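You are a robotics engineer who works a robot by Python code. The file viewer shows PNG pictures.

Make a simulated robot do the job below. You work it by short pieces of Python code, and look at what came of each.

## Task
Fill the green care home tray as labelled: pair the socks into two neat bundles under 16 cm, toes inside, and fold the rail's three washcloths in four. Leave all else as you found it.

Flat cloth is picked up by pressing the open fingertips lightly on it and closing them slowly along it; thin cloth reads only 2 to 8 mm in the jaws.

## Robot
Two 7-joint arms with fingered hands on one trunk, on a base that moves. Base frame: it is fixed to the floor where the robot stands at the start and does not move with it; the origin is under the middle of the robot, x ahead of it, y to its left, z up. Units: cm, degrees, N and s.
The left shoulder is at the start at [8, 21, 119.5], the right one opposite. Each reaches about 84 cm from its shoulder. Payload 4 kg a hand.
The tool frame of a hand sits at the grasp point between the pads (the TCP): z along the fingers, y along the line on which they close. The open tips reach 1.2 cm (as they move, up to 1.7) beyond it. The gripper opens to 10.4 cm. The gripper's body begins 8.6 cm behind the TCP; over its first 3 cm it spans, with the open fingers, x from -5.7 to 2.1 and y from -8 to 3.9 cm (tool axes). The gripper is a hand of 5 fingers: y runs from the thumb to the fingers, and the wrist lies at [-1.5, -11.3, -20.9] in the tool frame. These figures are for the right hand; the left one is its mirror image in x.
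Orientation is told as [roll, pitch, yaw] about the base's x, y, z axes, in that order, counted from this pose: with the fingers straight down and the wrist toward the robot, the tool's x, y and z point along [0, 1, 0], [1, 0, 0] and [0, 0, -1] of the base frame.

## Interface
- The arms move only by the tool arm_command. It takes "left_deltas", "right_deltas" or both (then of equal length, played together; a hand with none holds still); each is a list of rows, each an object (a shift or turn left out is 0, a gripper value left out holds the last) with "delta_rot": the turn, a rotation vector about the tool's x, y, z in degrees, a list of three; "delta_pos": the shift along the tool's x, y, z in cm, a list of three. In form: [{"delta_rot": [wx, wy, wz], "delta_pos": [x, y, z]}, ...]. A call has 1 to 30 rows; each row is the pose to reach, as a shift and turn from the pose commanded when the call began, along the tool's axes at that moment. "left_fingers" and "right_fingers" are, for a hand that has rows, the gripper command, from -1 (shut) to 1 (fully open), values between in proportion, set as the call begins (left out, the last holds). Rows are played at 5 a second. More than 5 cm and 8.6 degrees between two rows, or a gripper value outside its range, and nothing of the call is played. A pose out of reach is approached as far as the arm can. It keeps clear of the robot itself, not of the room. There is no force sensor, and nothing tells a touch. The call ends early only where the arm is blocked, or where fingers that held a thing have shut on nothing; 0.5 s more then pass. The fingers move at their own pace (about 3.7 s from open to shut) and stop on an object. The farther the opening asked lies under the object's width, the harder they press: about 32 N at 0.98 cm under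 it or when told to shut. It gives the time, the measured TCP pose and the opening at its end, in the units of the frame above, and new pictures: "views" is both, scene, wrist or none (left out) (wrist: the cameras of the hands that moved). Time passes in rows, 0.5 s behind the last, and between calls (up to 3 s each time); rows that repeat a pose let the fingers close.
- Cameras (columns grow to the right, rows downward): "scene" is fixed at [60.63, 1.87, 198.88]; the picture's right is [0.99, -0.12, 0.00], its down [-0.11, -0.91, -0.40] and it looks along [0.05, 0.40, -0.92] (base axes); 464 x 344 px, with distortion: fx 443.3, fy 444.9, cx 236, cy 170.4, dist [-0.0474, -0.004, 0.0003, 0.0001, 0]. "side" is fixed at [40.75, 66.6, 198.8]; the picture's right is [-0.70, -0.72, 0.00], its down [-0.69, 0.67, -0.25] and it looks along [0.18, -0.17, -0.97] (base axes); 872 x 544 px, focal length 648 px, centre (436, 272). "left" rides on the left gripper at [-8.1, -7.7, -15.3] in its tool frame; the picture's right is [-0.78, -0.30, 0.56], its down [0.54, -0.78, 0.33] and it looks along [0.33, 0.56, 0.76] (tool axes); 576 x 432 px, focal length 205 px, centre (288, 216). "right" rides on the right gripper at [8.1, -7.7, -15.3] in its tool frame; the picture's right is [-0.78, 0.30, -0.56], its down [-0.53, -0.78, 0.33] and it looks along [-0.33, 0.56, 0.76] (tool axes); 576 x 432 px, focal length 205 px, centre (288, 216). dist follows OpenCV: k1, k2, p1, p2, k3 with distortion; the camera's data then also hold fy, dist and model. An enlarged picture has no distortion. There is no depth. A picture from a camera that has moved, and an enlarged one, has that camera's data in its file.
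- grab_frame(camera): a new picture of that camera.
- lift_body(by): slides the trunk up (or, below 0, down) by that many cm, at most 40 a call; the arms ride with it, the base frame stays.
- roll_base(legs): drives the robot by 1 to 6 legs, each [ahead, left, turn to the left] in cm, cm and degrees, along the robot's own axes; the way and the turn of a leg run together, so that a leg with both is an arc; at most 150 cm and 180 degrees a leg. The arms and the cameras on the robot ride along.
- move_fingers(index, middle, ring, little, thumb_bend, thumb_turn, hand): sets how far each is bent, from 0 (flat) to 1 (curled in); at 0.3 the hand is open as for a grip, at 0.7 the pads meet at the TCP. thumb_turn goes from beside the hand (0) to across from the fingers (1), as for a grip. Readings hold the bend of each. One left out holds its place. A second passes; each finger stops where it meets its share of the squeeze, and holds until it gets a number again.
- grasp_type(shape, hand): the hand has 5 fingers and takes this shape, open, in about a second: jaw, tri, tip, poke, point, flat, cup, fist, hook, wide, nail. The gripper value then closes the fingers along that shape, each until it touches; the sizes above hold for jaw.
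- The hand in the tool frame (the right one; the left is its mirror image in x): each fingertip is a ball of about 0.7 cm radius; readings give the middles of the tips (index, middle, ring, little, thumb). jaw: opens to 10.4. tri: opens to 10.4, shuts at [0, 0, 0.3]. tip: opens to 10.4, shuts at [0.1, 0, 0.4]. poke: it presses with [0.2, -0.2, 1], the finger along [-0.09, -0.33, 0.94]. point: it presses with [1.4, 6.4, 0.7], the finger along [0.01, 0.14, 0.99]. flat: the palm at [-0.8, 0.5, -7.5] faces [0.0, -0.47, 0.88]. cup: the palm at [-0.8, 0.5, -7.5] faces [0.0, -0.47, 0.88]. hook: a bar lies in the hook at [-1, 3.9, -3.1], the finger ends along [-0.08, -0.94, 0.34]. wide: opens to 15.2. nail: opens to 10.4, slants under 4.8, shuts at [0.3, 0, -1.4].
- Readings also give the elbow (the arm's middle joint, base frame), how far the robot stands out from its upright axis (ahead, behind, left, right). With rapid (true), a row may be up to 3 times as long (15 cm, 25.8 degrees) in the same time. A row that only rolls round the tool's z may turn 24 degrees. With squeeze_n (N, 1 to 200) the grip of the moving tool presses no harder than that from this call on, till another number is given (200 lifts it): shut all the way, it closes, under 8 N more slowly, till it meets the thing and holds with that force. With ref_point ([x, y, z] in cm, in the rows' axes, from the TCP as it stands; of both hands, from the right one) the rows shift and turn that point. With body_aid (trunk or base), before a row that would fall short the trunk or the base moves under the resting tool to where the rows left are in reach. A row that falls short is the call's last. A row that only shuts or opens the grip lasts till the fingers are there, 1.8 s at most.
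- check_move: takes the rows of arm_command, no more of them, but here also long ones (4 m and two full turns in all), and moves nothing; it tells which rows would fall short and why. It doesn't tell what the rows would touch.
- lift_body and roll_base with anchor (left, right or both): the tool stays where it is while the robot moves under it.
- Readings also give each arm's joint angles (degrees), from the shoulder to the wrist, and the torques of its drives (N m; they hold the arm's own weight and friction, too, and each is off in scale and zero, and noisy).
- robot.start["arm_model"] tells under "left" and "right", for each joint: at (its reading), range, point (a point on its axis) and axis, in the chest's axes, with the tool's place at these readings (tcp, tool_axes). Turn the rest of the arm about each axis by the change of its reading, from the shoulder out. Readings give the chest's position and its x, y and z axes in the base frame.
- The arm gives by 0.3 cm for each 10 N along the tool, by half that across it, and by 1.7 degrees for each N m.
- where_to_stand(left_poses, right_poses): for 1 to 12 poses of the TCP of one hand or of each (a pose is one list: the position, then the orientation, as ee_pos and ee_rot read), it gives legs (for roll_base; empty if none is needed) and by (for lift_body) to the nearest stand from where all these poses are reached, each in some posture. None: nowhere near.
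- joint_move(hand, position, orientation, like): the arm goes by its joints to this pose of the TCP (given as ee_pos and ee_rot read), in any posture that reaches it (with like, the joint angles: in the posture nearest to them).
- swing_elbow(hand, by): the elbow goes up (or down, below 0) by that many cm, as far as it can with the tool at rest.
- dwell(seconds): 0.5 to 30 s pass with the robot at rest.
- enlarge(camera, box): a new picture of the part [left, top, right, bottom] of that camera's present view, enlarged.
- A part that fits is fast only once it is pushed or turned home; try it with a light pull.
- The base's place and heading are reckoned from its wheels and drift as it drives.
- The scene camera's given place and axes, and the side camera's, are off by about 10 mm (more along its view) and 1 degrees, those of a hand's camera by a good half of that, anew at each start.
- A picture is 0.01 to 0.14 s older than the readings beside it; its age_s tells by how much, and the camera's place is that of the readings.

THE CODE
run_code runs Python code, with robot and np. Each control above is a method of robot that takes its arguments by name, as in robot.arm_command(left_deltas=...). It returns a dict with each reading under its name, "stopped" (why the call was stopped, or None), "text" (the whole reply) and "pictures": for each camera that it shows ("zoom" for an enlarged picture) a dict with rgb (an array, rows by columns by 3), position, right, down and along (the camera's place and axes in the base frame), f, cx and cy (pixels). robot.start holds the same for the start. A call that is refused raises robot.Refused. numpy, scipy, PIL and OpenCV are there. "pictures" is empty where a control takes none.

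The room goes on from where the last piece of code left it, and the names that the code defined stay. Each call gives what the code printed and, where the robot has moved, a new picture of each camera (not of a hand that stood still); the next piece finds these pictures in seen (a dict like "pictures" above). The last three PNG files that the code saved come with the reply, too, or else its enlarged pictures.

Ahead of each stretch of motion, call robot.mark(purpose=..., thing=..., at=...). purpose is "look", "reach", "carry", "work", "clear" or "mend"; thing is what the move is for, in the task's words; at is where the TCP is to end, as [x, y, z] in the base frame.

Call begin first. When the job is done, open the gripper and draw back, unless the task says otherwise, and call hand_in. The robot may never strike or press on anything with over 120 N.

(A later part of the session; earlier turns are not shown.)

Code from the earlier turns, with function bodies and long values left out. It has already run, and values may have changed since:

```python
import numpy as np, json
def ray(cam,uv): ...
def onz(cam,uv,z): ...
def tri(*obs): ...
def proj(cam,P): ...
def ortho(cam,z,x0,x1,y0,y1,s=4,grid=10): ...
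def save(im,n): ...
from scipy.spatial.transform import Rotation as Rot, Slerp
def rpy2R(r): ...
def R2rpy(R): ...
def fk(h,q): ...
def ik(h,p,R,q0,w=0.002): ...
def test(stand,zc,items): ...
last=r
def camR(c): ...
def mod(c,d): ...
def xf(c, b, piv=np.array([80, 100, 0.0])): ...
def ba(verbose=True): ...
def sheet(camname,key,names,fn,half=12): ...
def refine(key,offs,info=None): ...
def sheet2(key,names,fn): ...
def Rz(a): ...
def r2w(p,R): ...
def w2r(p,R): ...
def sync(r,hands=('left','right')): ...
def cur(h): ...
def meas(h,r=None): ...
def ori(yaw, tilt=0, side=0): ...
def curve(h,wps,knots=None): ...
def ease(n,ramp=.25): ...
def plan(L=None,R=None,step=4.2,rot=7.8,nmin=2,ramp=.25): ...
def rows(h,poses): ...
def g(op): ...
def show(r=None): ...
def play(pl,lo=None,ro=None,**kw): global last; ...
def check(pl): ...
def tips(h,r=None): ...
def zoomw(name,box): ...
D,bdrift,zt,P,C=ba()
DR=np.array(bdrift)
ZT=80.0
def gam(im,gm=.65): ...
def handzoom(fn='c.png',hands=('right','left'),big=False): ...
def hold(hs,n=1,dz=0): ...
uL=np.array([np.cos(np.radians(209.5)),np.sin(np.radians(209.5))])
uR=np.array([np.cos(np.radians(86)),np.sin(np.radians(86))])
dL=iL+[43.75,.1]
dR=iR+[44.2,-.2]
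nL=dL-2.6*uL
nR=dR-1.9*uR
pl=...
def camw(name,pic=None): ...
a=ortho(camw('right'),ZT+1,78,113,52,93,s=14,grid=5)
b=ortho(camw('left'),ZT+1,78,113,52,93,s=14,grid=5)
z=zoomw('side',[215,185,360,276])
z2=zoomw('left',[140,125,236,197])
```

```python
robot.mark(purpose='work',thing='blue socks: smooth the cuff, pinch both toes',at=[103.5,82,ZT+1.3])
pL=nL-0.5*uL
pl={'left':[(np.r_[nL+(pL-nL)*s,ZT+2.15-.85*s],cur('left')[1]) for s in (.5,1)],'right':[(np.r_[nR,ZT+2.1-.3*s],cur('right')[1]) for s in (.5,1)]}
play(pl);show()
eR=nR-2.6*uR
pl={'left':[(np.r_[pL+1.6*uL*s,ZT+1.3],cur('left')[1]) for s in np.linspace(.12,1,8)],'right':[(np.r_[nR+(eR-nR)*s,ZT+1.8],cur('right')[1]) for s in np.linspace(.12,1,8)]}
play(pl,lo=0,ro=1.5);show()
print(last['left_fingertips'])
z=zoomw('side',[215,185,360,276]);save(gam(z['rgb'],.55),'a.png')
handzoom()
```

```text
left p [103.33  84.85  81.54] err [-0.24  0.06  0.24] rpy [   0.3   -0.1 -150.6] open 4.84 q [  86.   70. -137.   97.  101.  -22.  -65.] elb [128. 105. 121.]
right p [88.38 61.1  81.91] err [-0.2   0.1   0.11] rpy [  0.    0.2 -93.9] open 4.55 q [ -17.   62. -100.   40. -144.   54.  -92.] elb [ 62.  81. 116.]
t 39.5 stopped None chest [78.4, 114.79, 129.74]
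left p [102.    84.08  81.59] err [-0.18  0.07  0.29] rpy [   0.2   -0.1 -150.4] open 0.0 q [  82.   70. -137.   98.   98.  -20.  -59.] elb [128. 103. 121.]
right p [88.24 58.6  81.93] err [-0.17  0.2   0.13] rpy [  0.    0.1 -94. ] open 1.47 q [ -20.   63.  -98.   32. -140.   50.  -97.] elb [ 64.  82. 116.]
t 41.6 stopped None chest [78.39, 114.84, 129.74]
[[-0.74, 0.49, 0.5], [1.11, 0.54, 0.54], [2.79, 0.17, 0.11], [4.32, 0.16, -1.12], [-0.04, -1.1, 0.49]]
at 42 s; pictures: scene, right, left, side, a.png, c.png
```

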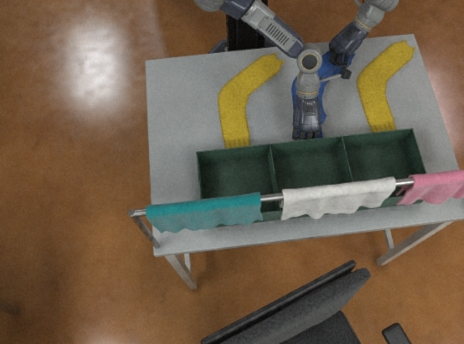

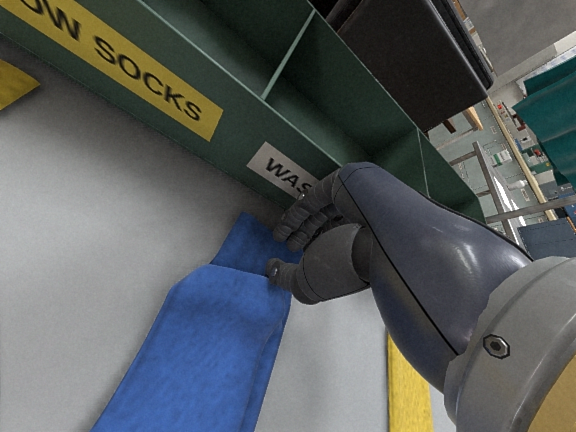

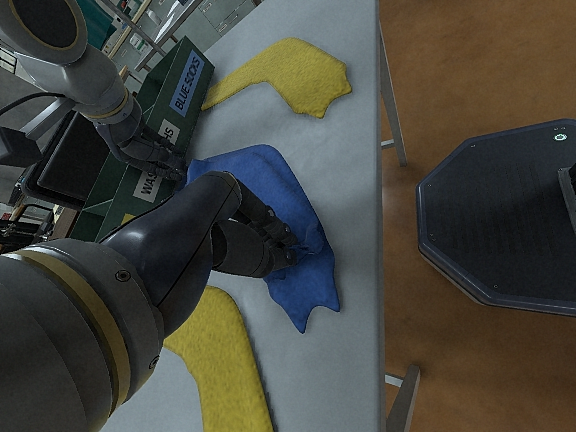

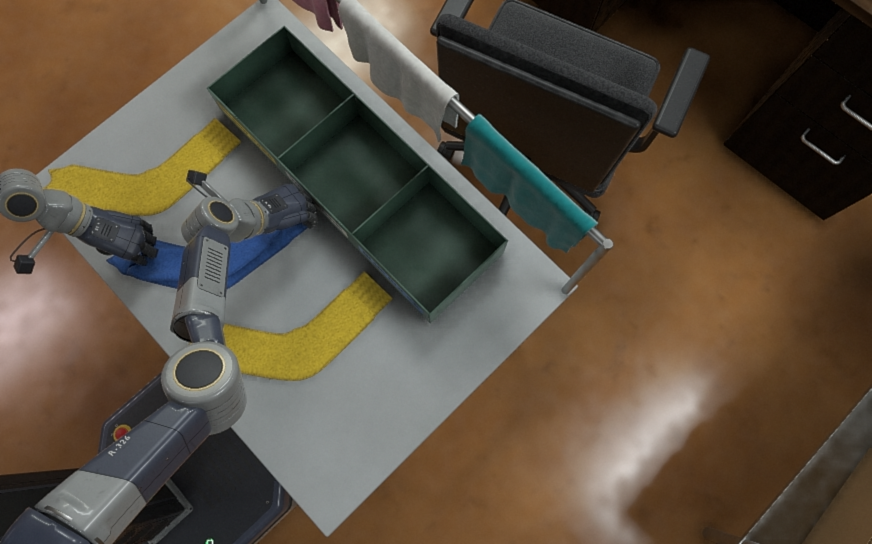

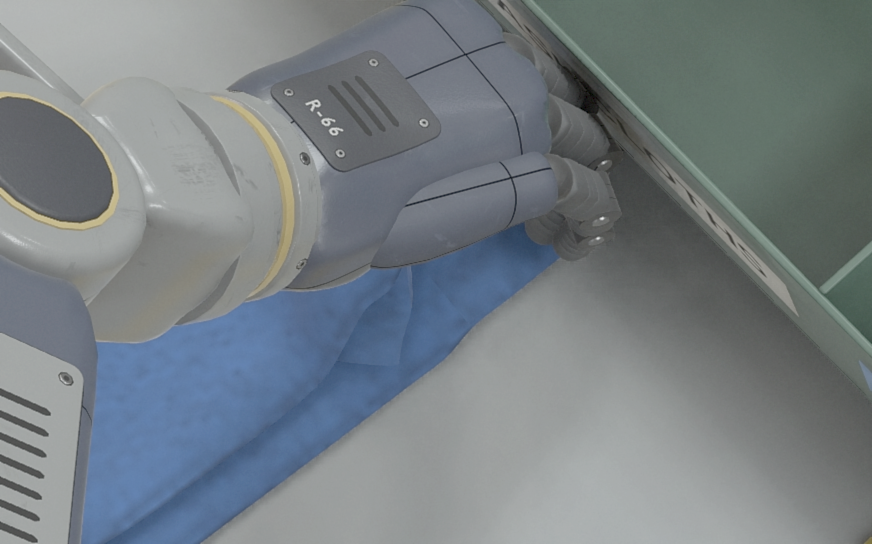

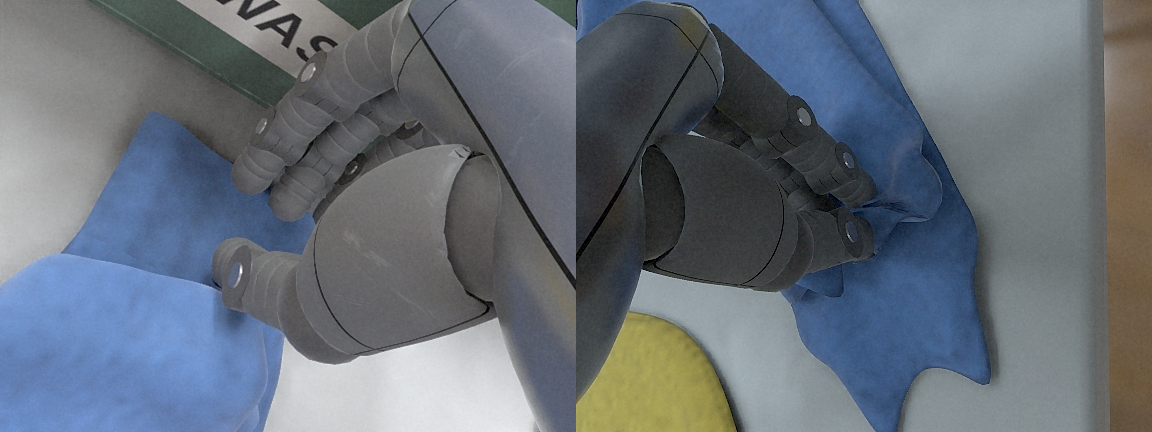

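```python
def maps(x0,x1,y0,y1,z,names=('right','left','side','scene'),s=11,fn='c.png',grid=5):
    ims=[]
    for n in names:
        c=camw(n,robot.grab_frame(camera=n)['pictures'][n]);H,W=c['rgb'].shape[:2]
        cs=np.array([[x,y,z] for x in np.linspace(x0,x1,6) for y in np.linspace(y0,y1,6)]);ok=(cs-c['position'])@c['along']>2
        uv=proj(c,cs[ok]);l,t=np.clip(uv.min(0),0,[W-20,H-20]);r_,b=np.clip(uv.max(0),[l+19,t+19],[W,H])
        if (r_-l)<W*.7 and (b-t)<H*.7: c=zoomw(n,[l,t,r_,b])
        ims.append(gam(ortho(c,z,x0,x1,y0,y1,s=s,grid=grid)))
    if len(ims)==4: im=np.vstack([np.hstack(ims[:2]),np.hstack(ims[2:])])
    else: im=np.hstack(ims)
    save(im,fn)
maps(78,113,52,93,ZT+.6,s=13)
```

```text
at 43 s; pictures: c.png
```

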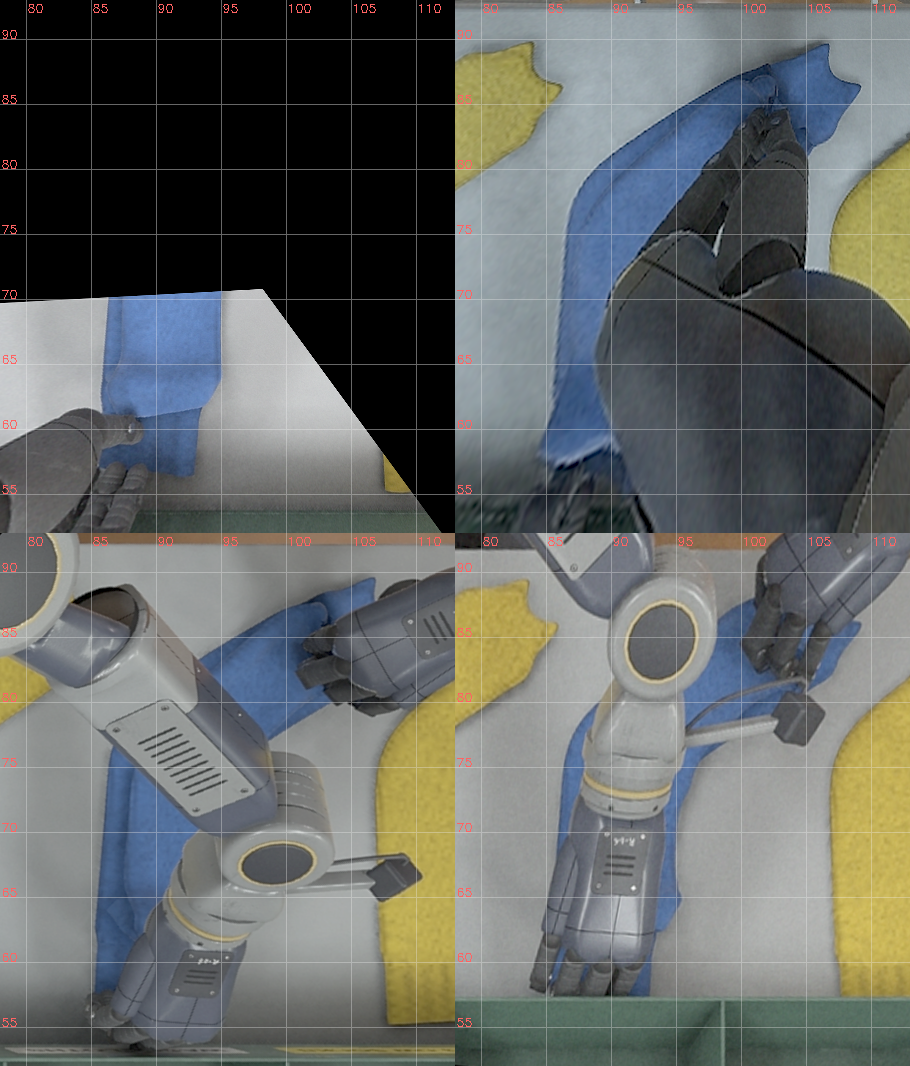

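```python
robot.mark(purpose='work',thing='fold the upper blue toe in',at=[92,69,ZT+2.6])
pR=cur('right')[0]
play(plan(R=[((pR[0],pR[1]+.3,ZT+6),),((82,63,ZT+13),),((70,66,ZT+15),ori(-90))]),ro=3.2)
p0=cur('left')[0];P1=np.array([92.4,71.6])
def arc(p0,P1,z1,h,y0,y1,fr=(.08,.3,.6,.88,1),hh=(.45,.92,1,.6,0)):
    w=[]
    for f,k in zip(fr,hh):
        xy=p0[:2]+(np.array(P1)-p0[:2])*f;zb=p0[2]+(z1-p0[2])*f
        w.append(((*xy,zb+h*k),ori(y0+(y1-y0)*f)))
    return w
pl=plan(L=arc(p0,P1,ZT+2.7,4.8,-150.5,-112),step=2.4);check(pl)
play(pl);show()
maps(78,113,52,93,ZT+.6,s=13)
```

```text
12 rows: every row is in reach
left fingertips at the last pose, as now bent (base frame): [[90.6, 68.9, 82.4], [92.1, 67.9, 82.4], [93.8, 67.7, 82.7], [95.1, 67.0, 84.0], [91.9, 69.6, 82.4]]
left p [92.18 71.7  82.8 ] err [-0.22  0.1   0.1 ] rpy [   0.2   -0.1 -112.1] open 0.0 q [  70.   37. -109.   94.   21.  -48.   23.] elb [117. 101. 106.]
right p [69.71 66.17 95.05] err [-0.29  0.17  0.05] rpy [  0.1   0.  -90.1] open 3.39 q [  31.   76. -107.   97. -144.   65.  -98.] elb [ 40.  84. 123.]
t 48.6 stopped None chest [78.27, 114.74, 129.72]
at 49 s; pictures: scene, right, left, side, c.png
```

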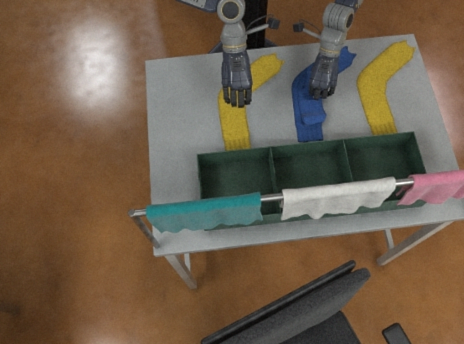

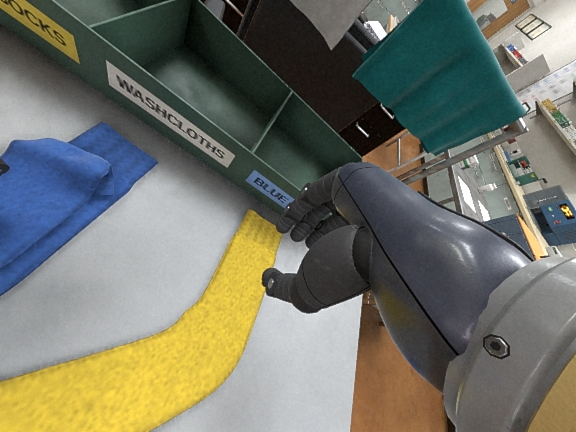

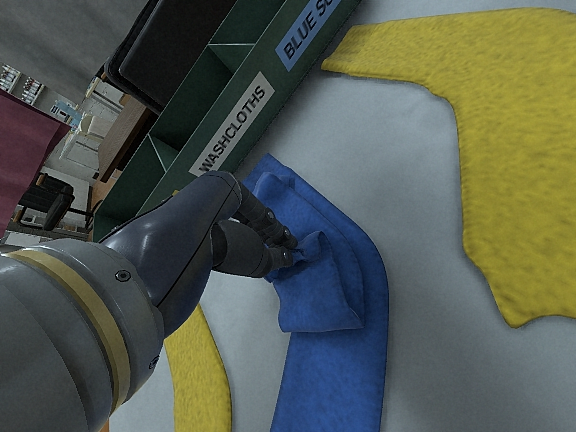

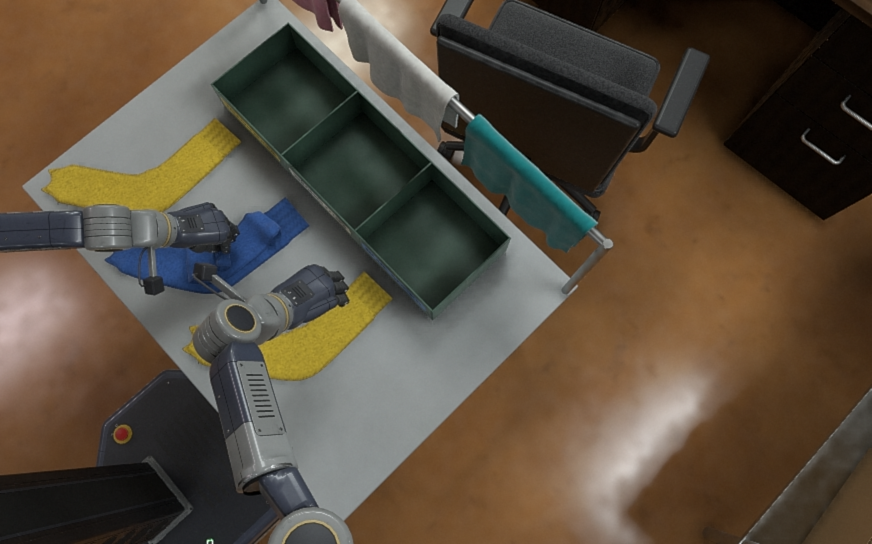

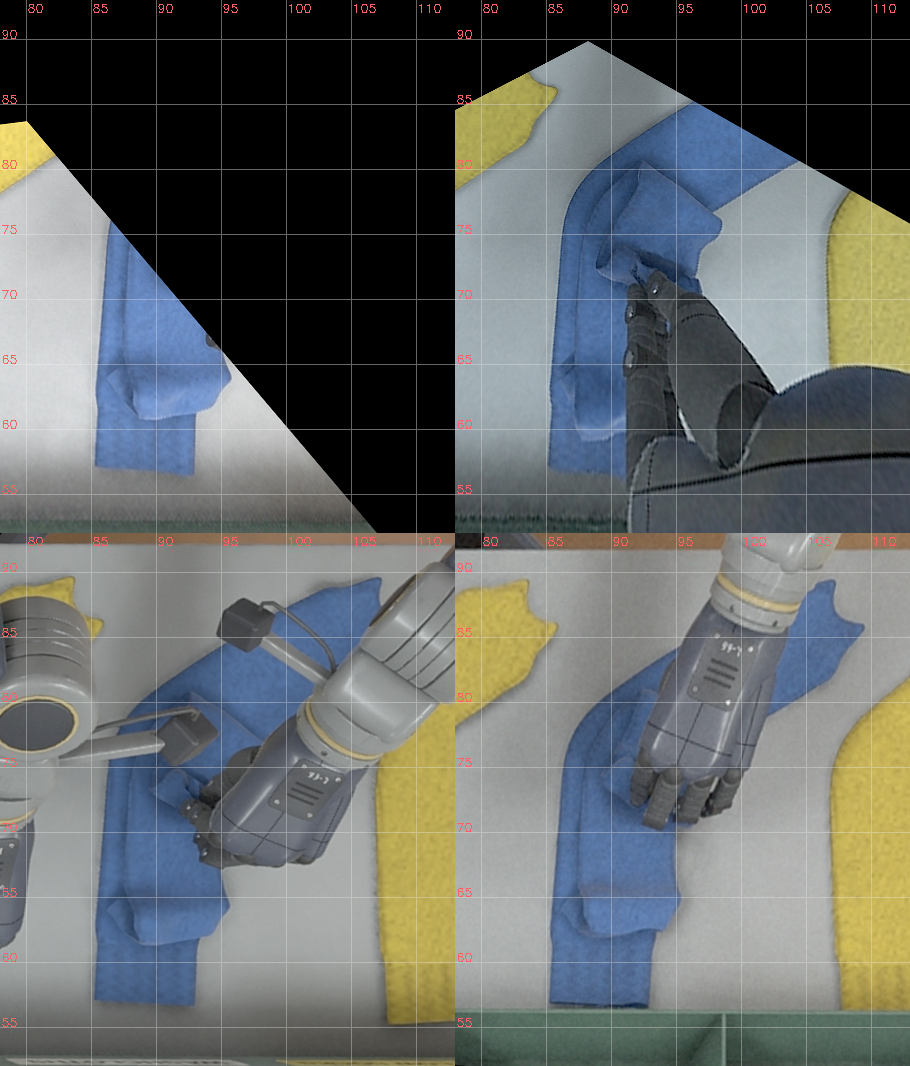

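```python
def dirv(a): return np.array([np.cos(np.radians(a)),np.sin(np.radians(a))])
def line(h,p1,n,R1=None):
    p0,Rr=cur(h);R1=Rr if R1 is None else R1;sl=Slerp([0,1],Rot.from_matrix([Rr,R1]))
    return [(p0+(np.array(p1,float)-p0)*s,sl(s).as_matrix()) for s in np.arange(1,n+1)/n]
robot.mark(purpose='reach',thing='lower blue toe',at=[105.3,83.4,ZT+1])
p=cur('left')[0]
play({'left':line('left',np.r_[p[:2]+.8*dirv(-112),p[2]+.2],4)},lo=4.0)
p=cur('left')[0];G=np.array([105.6,86.4])
pl=plan(L=[((*p[:2],ZT+6),),((100,80,ZT+8),ori(-135,2)),((*G,ZT+4),ori(-146,4)),((*G,ZT+1.6),)],step=3);check(pl)
play(pl);show()
handzoom('b.png',big=True)
maps(78,113,52,93,ZT+.6,names=('left','side'),s=13)
```

```text
15 rows: every row is in reach
left fingertips at the last pose, as now bent (base frame): [[102.0, 82.5, 81.5], [102.9, 81.0, 81.5], [103.8, 79.6, 81.9], [104.6, 78.4, 83.1], [106.9, 85.0, 81.2]]
left p [105.44  86.5   81.68] err [-0.16  0.1   0.08] rpy [  -0.1   -4.  -145.9] open 4.03 q [ 101.   65. -134.   97.  104.  -30.  -77.] elb [126. 113. 118.]
right p [69.76 66.15 95.08] err [-0.24  0.15  0.08] rpy [  0.1   0.  -90.1] open 3.39 q [  31.   76. -107.   97. -144.   65.  -98.] elb [ 40.  84. 123.]
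t 53.3 stopped None chest [78.33, 114.8, 129.74]
at 53 s; pictures: scene, left, side, b.png, c.png
```

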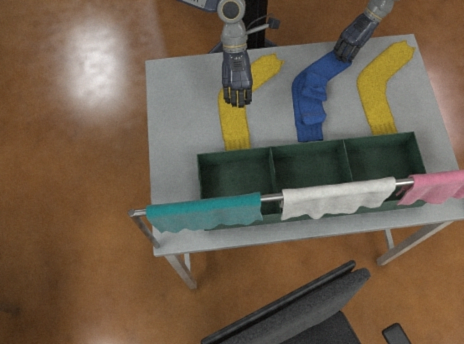

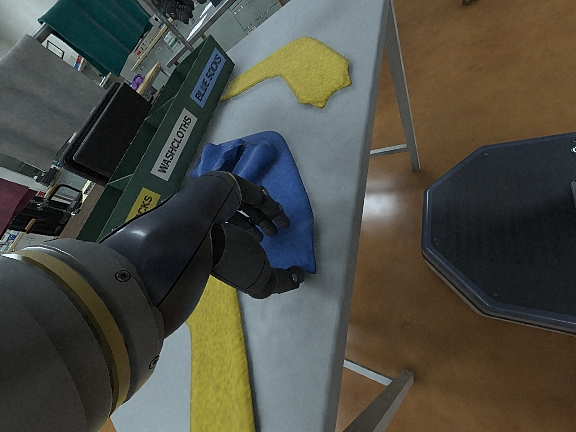

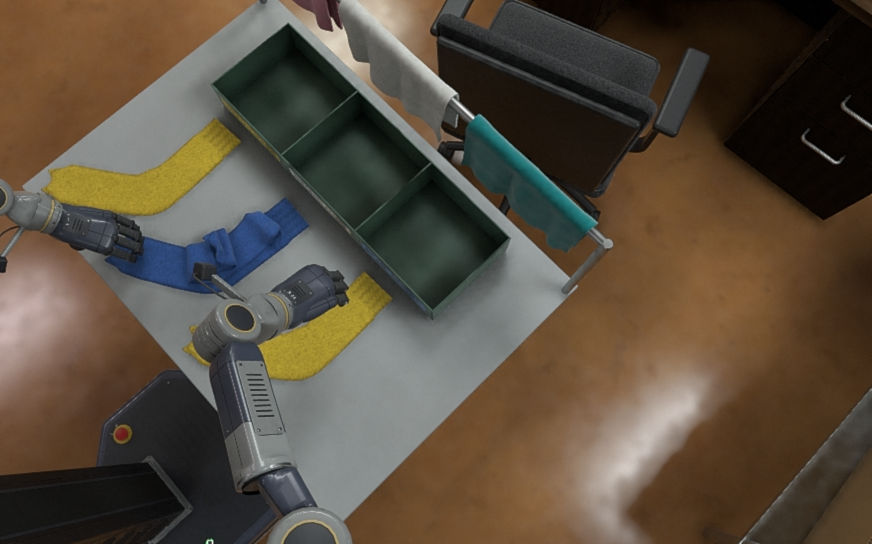

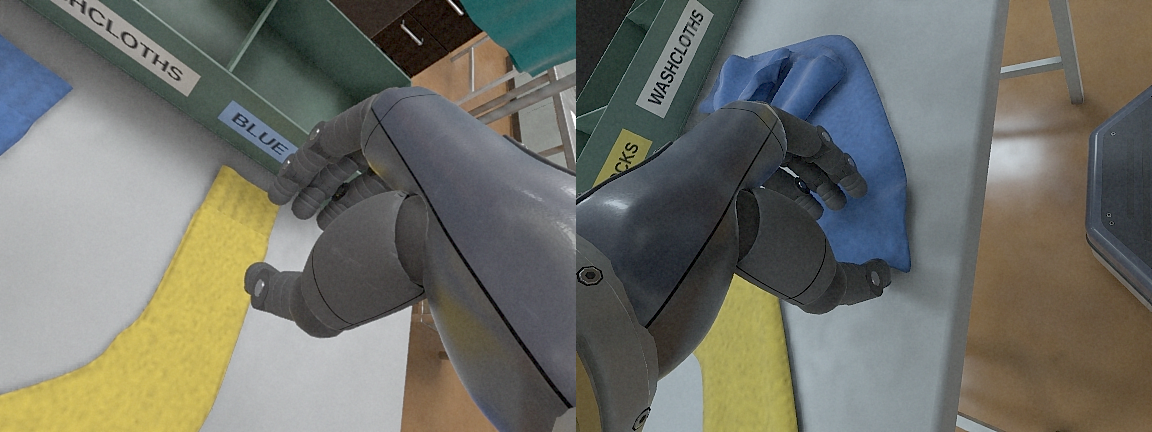

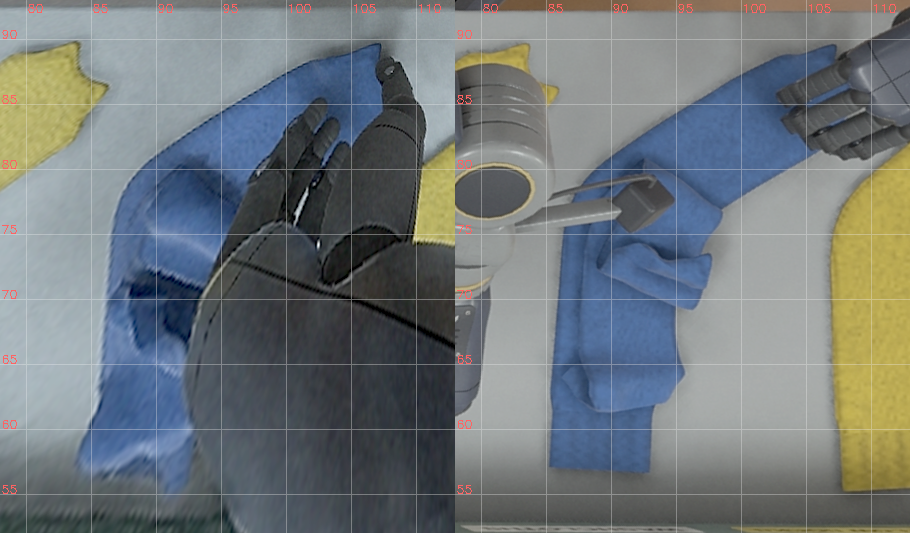

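```python
robot.mark(purpose='work',thing='fold the lower blue toe in',at=[91.5,68.5,ZT+3.5])
def tipz(h): return (tips(h)[:,2]-.7).round(2)
play({'left':line('left',np.r_[G,ZT+1.0],2)});show();print(tipz('left'),last['left_joint torques'])
play({'left':line('left',np.r_[G+1.7*dirv(-146),ZT+1.1],7)+[(np.r_[G+1.7*dirv(-146),ZT+1.1],cur('left')[1])]},lo=0);show();print(tipz('left'),last['left_fingertips'],last['left_joint torques'])
handzoom('b.png',hands=['left'])
```

```text
left p [105.48  86.54  81.39] err [-0.12  0.14  0.39] rpy [  -0.1   -3.9 -145.8] open 4.07 q [ 101.   64. -134.   96.  104.  -30.  -77.] elb [126. 113. 118.]
right p [69.73 66.18 95.11] err [-0.27  0.18  0.11] rpy [  0.1   0.  -90.1] open 3.39 q [  31.   76. -107.   97. -144.   65.  -98.] elb [ 40.  84. 123.]
t 54.0 stopped None chest [78.29, 114.86, 129.76]
[80.48 80.46 80.86 82.03 80.13] [1.15, 8.4, 1.82, 0.82, 0.18, 0.18, -0.07]
left p [104.06  85.56  81.37] err [-0.13  0.11  0.27] rpy [  -0.1   -3.9 -145.9] open 0.0 q [  97.   64. -135.   97.  102.  -27.  -72.] elb [126. 111. 118.]
right p [69.75 66.16 95.09] err [-0.25  0.16  0.09] rpy [  0.1   0.  -90.1] open 3.39 q [  31.   76. -107.   97. -144.   65.  -98.] elb [ 40.  84. 123.]
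t 56.0 stopped None chest [78.32, 114.84, 129.76]
[80.26 80.31 80.65 81.84 80.21] [[-0.63, 0.21, 0.43], [1.1, 0.47, 0.39], [2.73, 0.31, 0.04], [4.19, 0.16, -1.17], [-0.01, -1.3, 0.37]] [1.22, 7.39, 2.26, 1.45, 0.37, 0.27, -0.07]
at 56 s; pictures: scene, left, side, b.png
```

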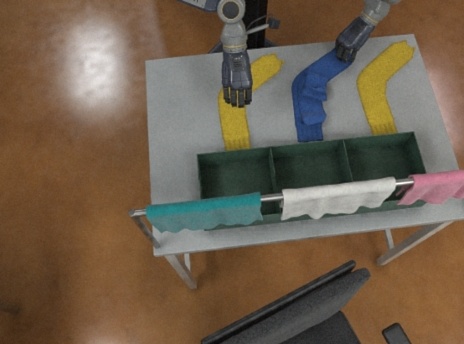

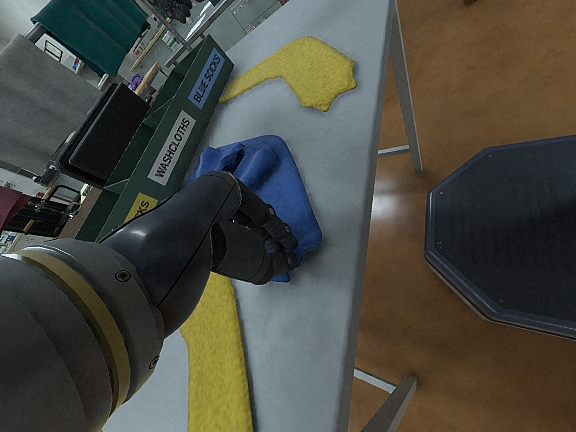

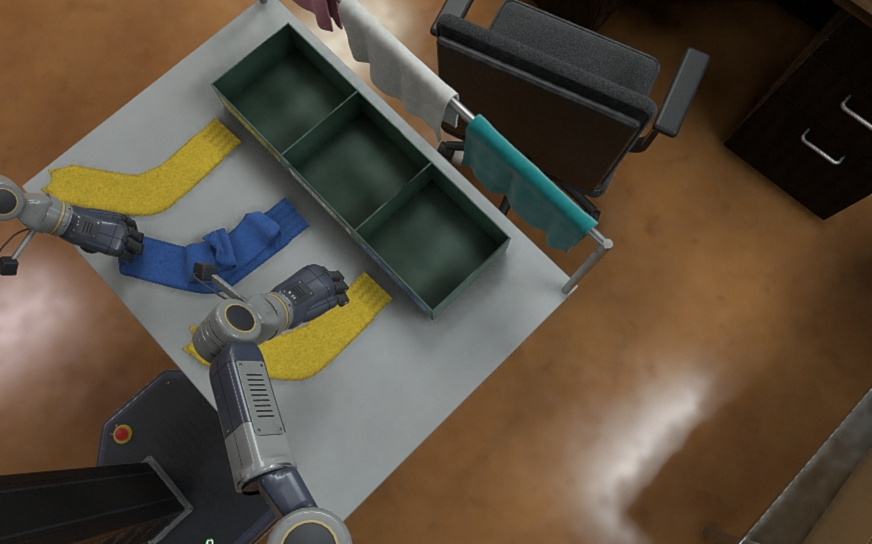

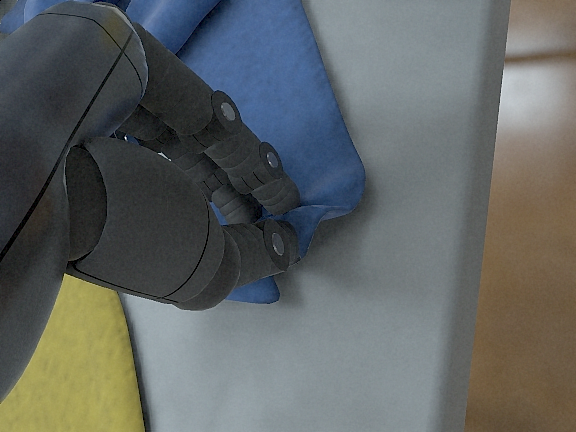

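```python
p0=cur('left')[0]
pl=plan(L=arc(p0,(90.8,70.4),ZT+3.7,6,-146,-106),step=2.6)
play(pl);show()
handzoom('b.png',hands=['left'],big=True)
maps(78,113,52,93,ZT+1,names=('left','side'),s=13)
```

```text
left p [90.61 70.51 83.8 ] err [-0.19  0.11  0.1 ] rpy [   0.    -0.2 -106.2] open 0.0 q [  64.   33. -103.   94.   14.  -53.   31.] elb [115. 100. 105.]
right p [69.71 66.14 95.08] err [-0.29  0.14  0.08] rpy [  0.1   0.  -90.1] open 3.39 q [  31.   76. -107.   97. -144.   65.  -98.] elb [ 40.  84. 123.]
t 59.3 stopped None chest [78.26, 114.74, 129.72]
at 59 s; pictures: scene, left, side, b.png, c.png
```

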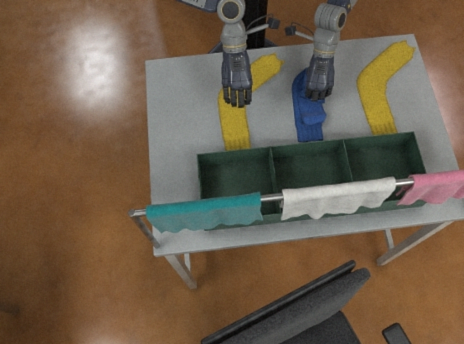

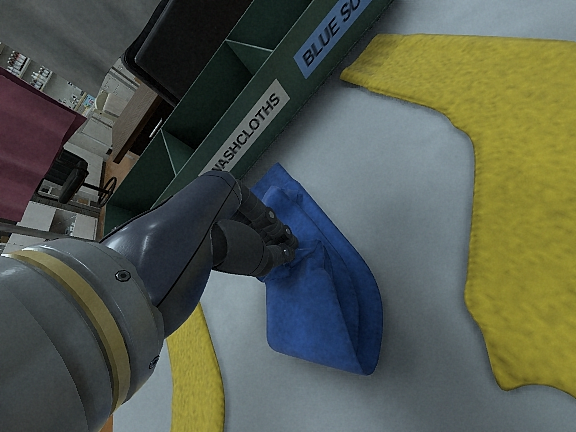

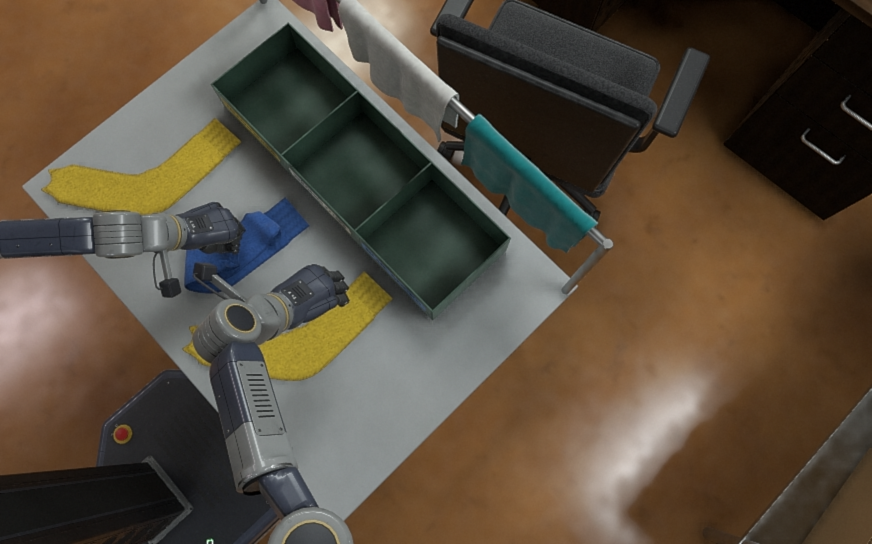

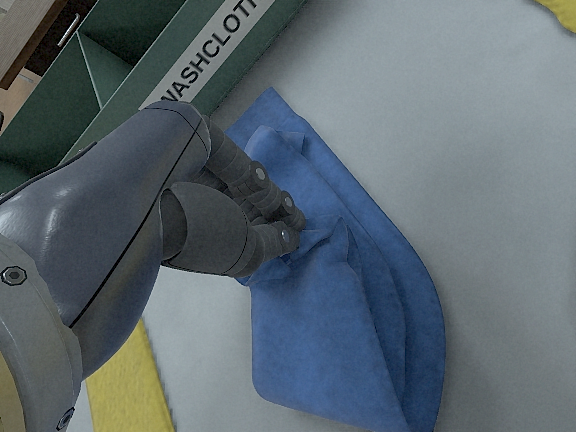

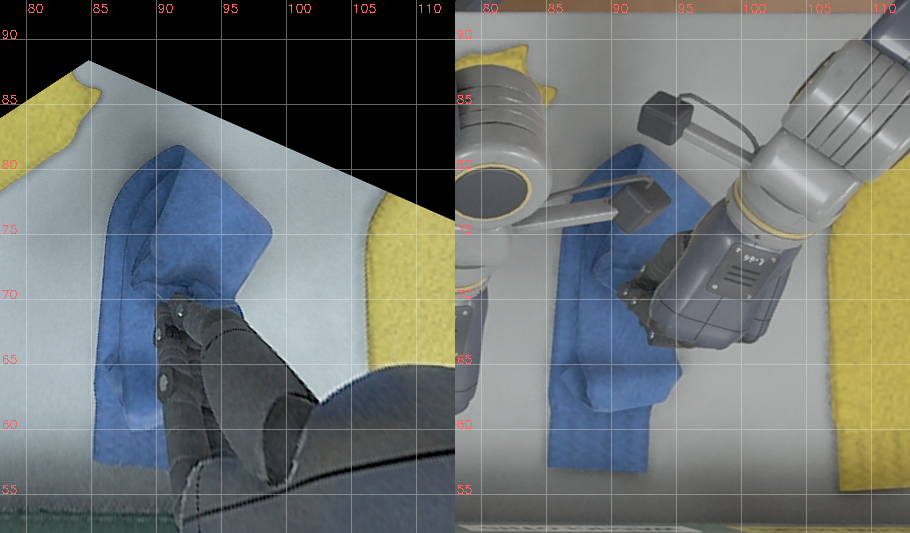

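```python
p=cur('left')[0]
play({'left':line('left',np.r_[p[:2]+2.6*dirv(-103),p[2]-.2],6)},lo=3.0)
robot.mark(purpose='reach',thing='upper blue cuff',at=[90,60.5,ZT+2])
p=cur('left')[0]
play(plan(L=[((p[0],p[1]-1,ZT+6),),((90.4,63.6,ZT+6.5),ori(-94))],step=2));show()
save(gam(zoomw('right',[0,100,180,235])['rgb'],.55),'a.png')
handzoom('b.png',hands=['left'],big=True)
maps(78,113,52,93,ZT+1.5,names=('left','side'),s=13)
```

```text
left p [90.2  63.7  86.59] err [-0.2   0.1   0.09] rpy [  0.1   0.  -94. ] open 3.23 q [ 42.  37. -83.  86.  12. -62.  42.] elb [112.  94. 106.]
right p [69.7  66.14 95.07] err [-0.3   0.14  0.07] rpy [  0.1   0.  -90.1] open 3.39 q [  31.   76. -107.   97. -144.   66.  -98.] elb [ 40.  84. 123.]
t 62.5 stopped None chest [78.24, 114.69, 129.72]
at 62 s; pictures: scene, left, side, a.png, b.png, c.png
```

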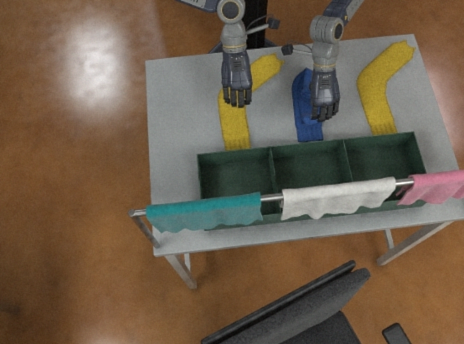

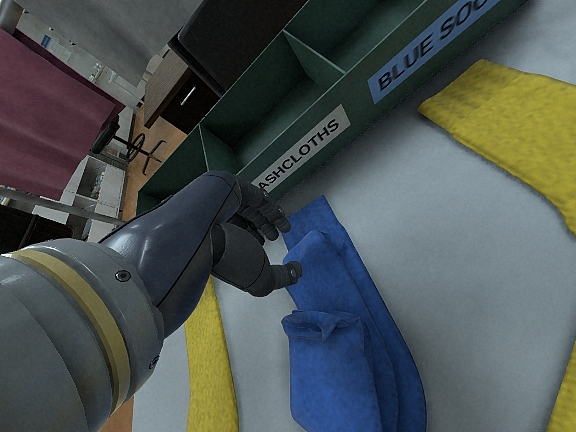

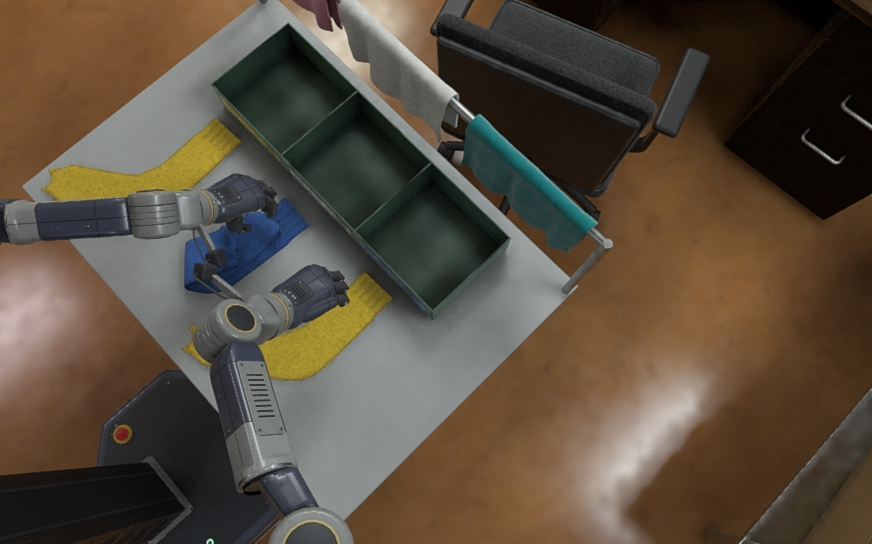

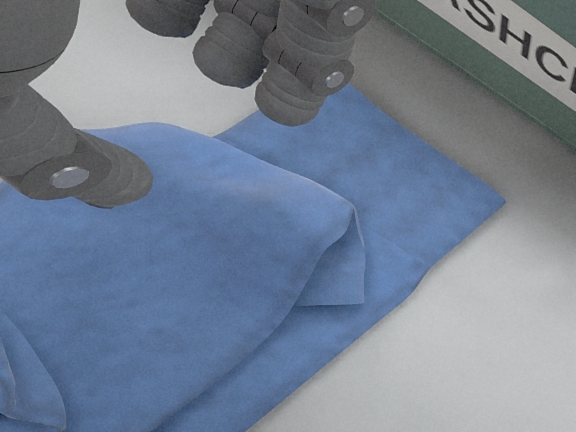

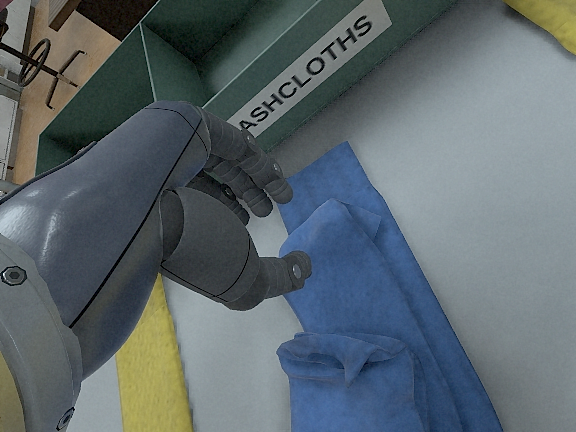

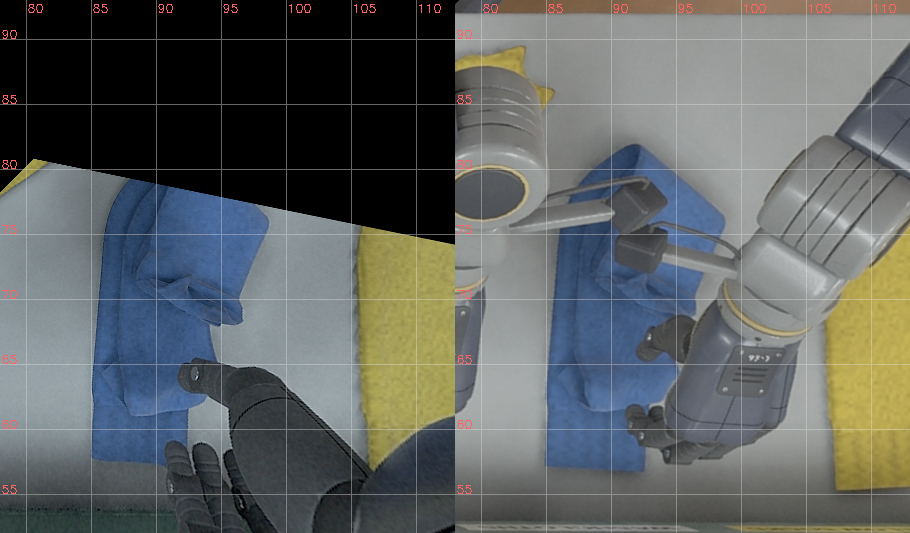

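```python
zr=zoomw('right',[0,100,180,235]);zl=zoomw('left',[130,110,446,370]);zs=zoomw('side',[200,185,345,276])
print(tri((zr,(354,204)),(zl,(333,199))))
print(tri((zr,(364,303)),(zl,(381,216))))
print(tri((zr,(507,201)),(zl,(347,141))))
save(gam(zs['rgb'],.55),'a.png')
save(gam(zoomw('left',[265,215,385,350])['rgb'],.5),'b.png')
```

```text
(array([87.82, 61.77, 82.6 ]), [0.11, 0.11])
(array([85.74, 64.35, 81.66]), [0.03, 0.03])
(array([85.06, 57.38, 80.83]), [0.05, 0.05])
at 62 s; pictures: a.png, b.png
```

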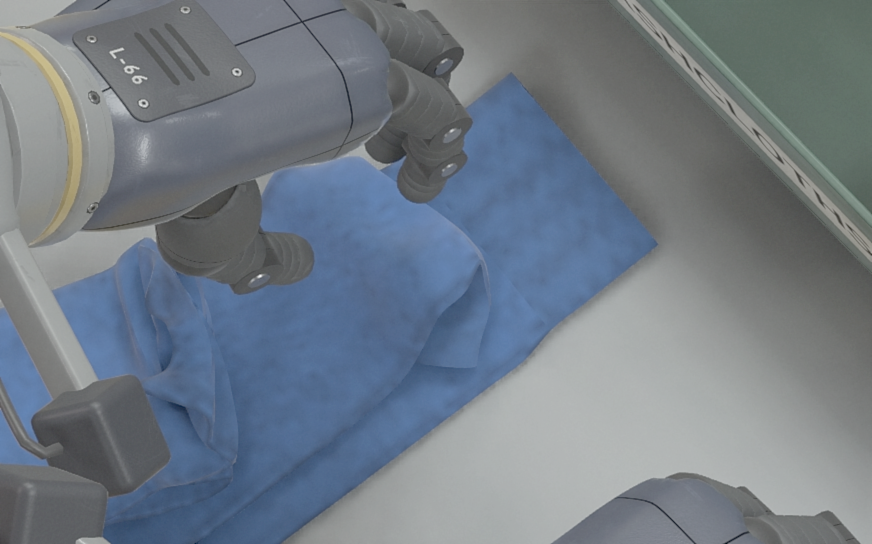

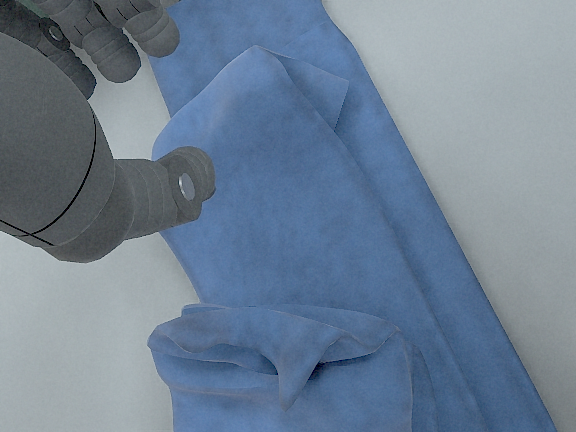

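```python
robot.mark(purpose='work',thing='fold the upper blue cuff over the toes',at=[90.3,69.5,ZT+5])
play(plan(L=[((90.7,62.1,ZT+4.5),),((90.7,62.0,ZT+2.35),)],step=1.6),lo=2.2)
play({'left':line('left',(90.7,62.5,ZT+2.35),4)},lo=0);show();print(last['left_fingertips'])
handzoom('a.png',hands=['left'])
play(plan(L=[((90.7,63.3,ZT+4.8),),((90.7,67,ZT+6.8),),((90.7,70.4,ZT+6.5),),((90.7,72.3,ZT+5.3),)],step=2));show()
handzoom('b.png',hands=['left'],big=True)
save(gam(zoomw('side',[170,185,345,296])['rgb'],.55),'c.png')
```

```text
left p [90.49 62.58 82.42] err [-0.21  0.08  0.07] rpy [  0.1  -0.1 -94.1] open 0.0 q [ 40.  36. -83.  77.  11. -54.  43.] elb [111.  94. 105.]
right p [69.69 66.14 95.07] err [-0.31  0.14  0.07] rpy [  0.1   0.  -90.1] open 3.39 q [  31.   77. -107.   97. -144.   66.  -98.] elb [ 40.  84. 123.]
t 65.0 stopped None chest [78.24, 114.7, 129.69]
[[-0.64, 0.52, 0.59], [1.08, 0.33, 0.63], [2.75, -0.01, 0.13], [4.26, 0.59, -1.23], [0.02, -0.77, 0.39]]
left p [90.52 72.4  85.39] err [-0.18  0.1   0.09] rpy [  0.1  -0.1 -94.1] open 0.0 q [  68.   27. -106.  101.    2.  -64.   43.] elb [113. 102. 103.]
right p [69.7  66.12 95.07] err [-0.3   0.12  0.07] rpy [  0.1   0.  -90.1] open 3.39 q [  31.   76. -107.   97. -144.   65.  -98.] elb [ 40.  84. 123.]
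t 67.5 stopped None chest [78.25, 114.74, 129.7]
at 68 s; pictures: scene, left, side, a.png, b.png, c.png
```

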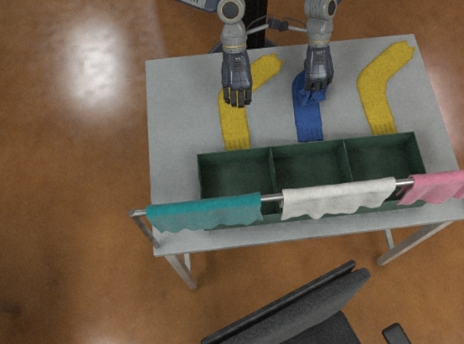

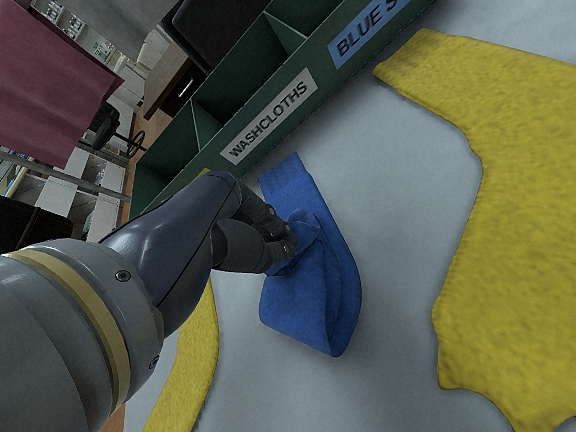

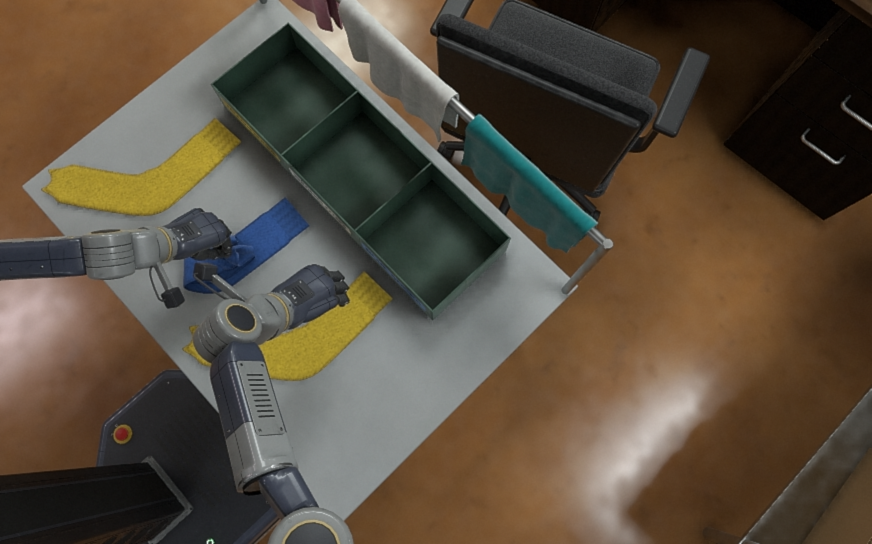

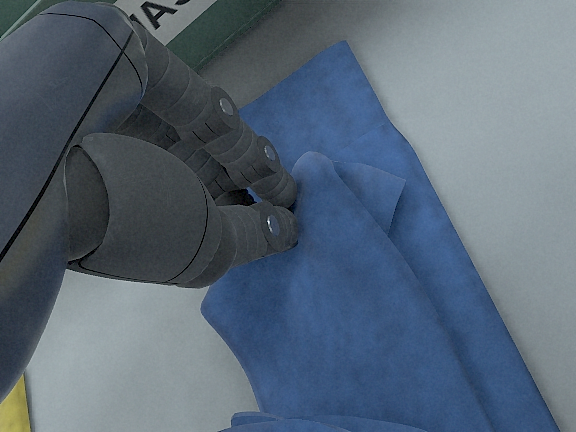

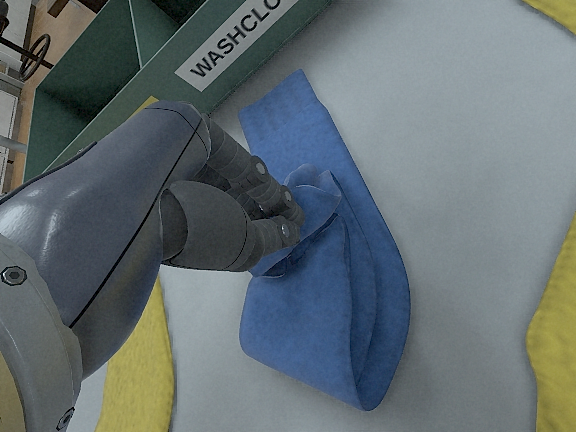

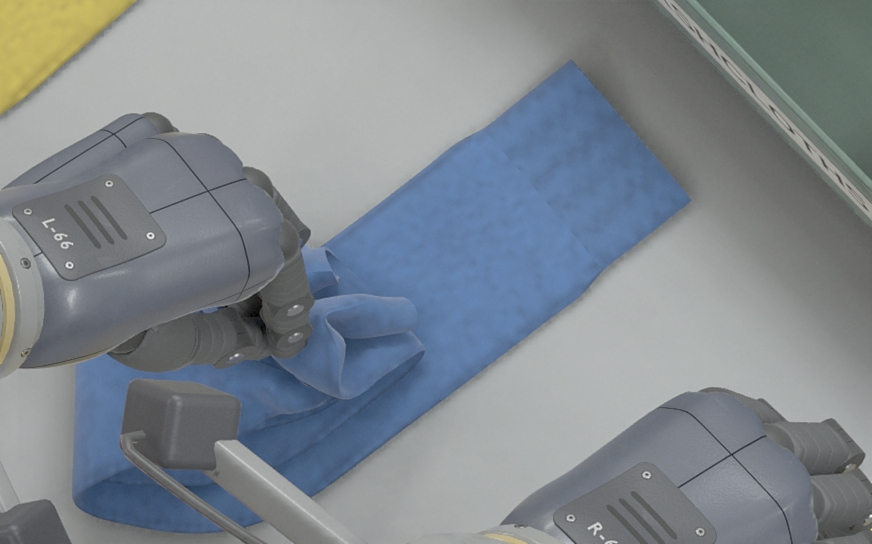

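```python
play({'left':line('left',(90.7,72.3,ZT+5.6),3)},lo=2.0)
play(plan(L=[((90.6,71.8,ZT+7.3),),((90.4,69,ZT+7.0),ori(-94,-10))],step=1.6));show()
handzoom('b.png',hands=['left'],big=True)
zs=zoomw('side',[170,185,345,296]);save(gam(zs['rgb'],.55),'c.png')
zr=zoomw('right',[0,100,180,235]);save(gam(zr['rgb'],.55),'a.png')
```

```text
left p [90.19 69.07 87.09] err [-0.21  0.07  0.09] rpy [ -0.1  10.2 -94.2] open 1.96 q [ 44.  35. -82.  92.  19. -74.  39.] elb [112.  95. 105.]
right p [69.7  66.13 95.07] err [-0.3   0.13  0.07] rpy [  0.1   0.  -90.1] open 3.39 q [  31.   77. -107.   97. -144.   66.  -98.] elb [ 40.  84. 123.]
t 70.1 stopped None chest [78.24, 114.69, 129.7]
at 71 s; pictures: scene, left, side, b.png, c.png, a.png
```

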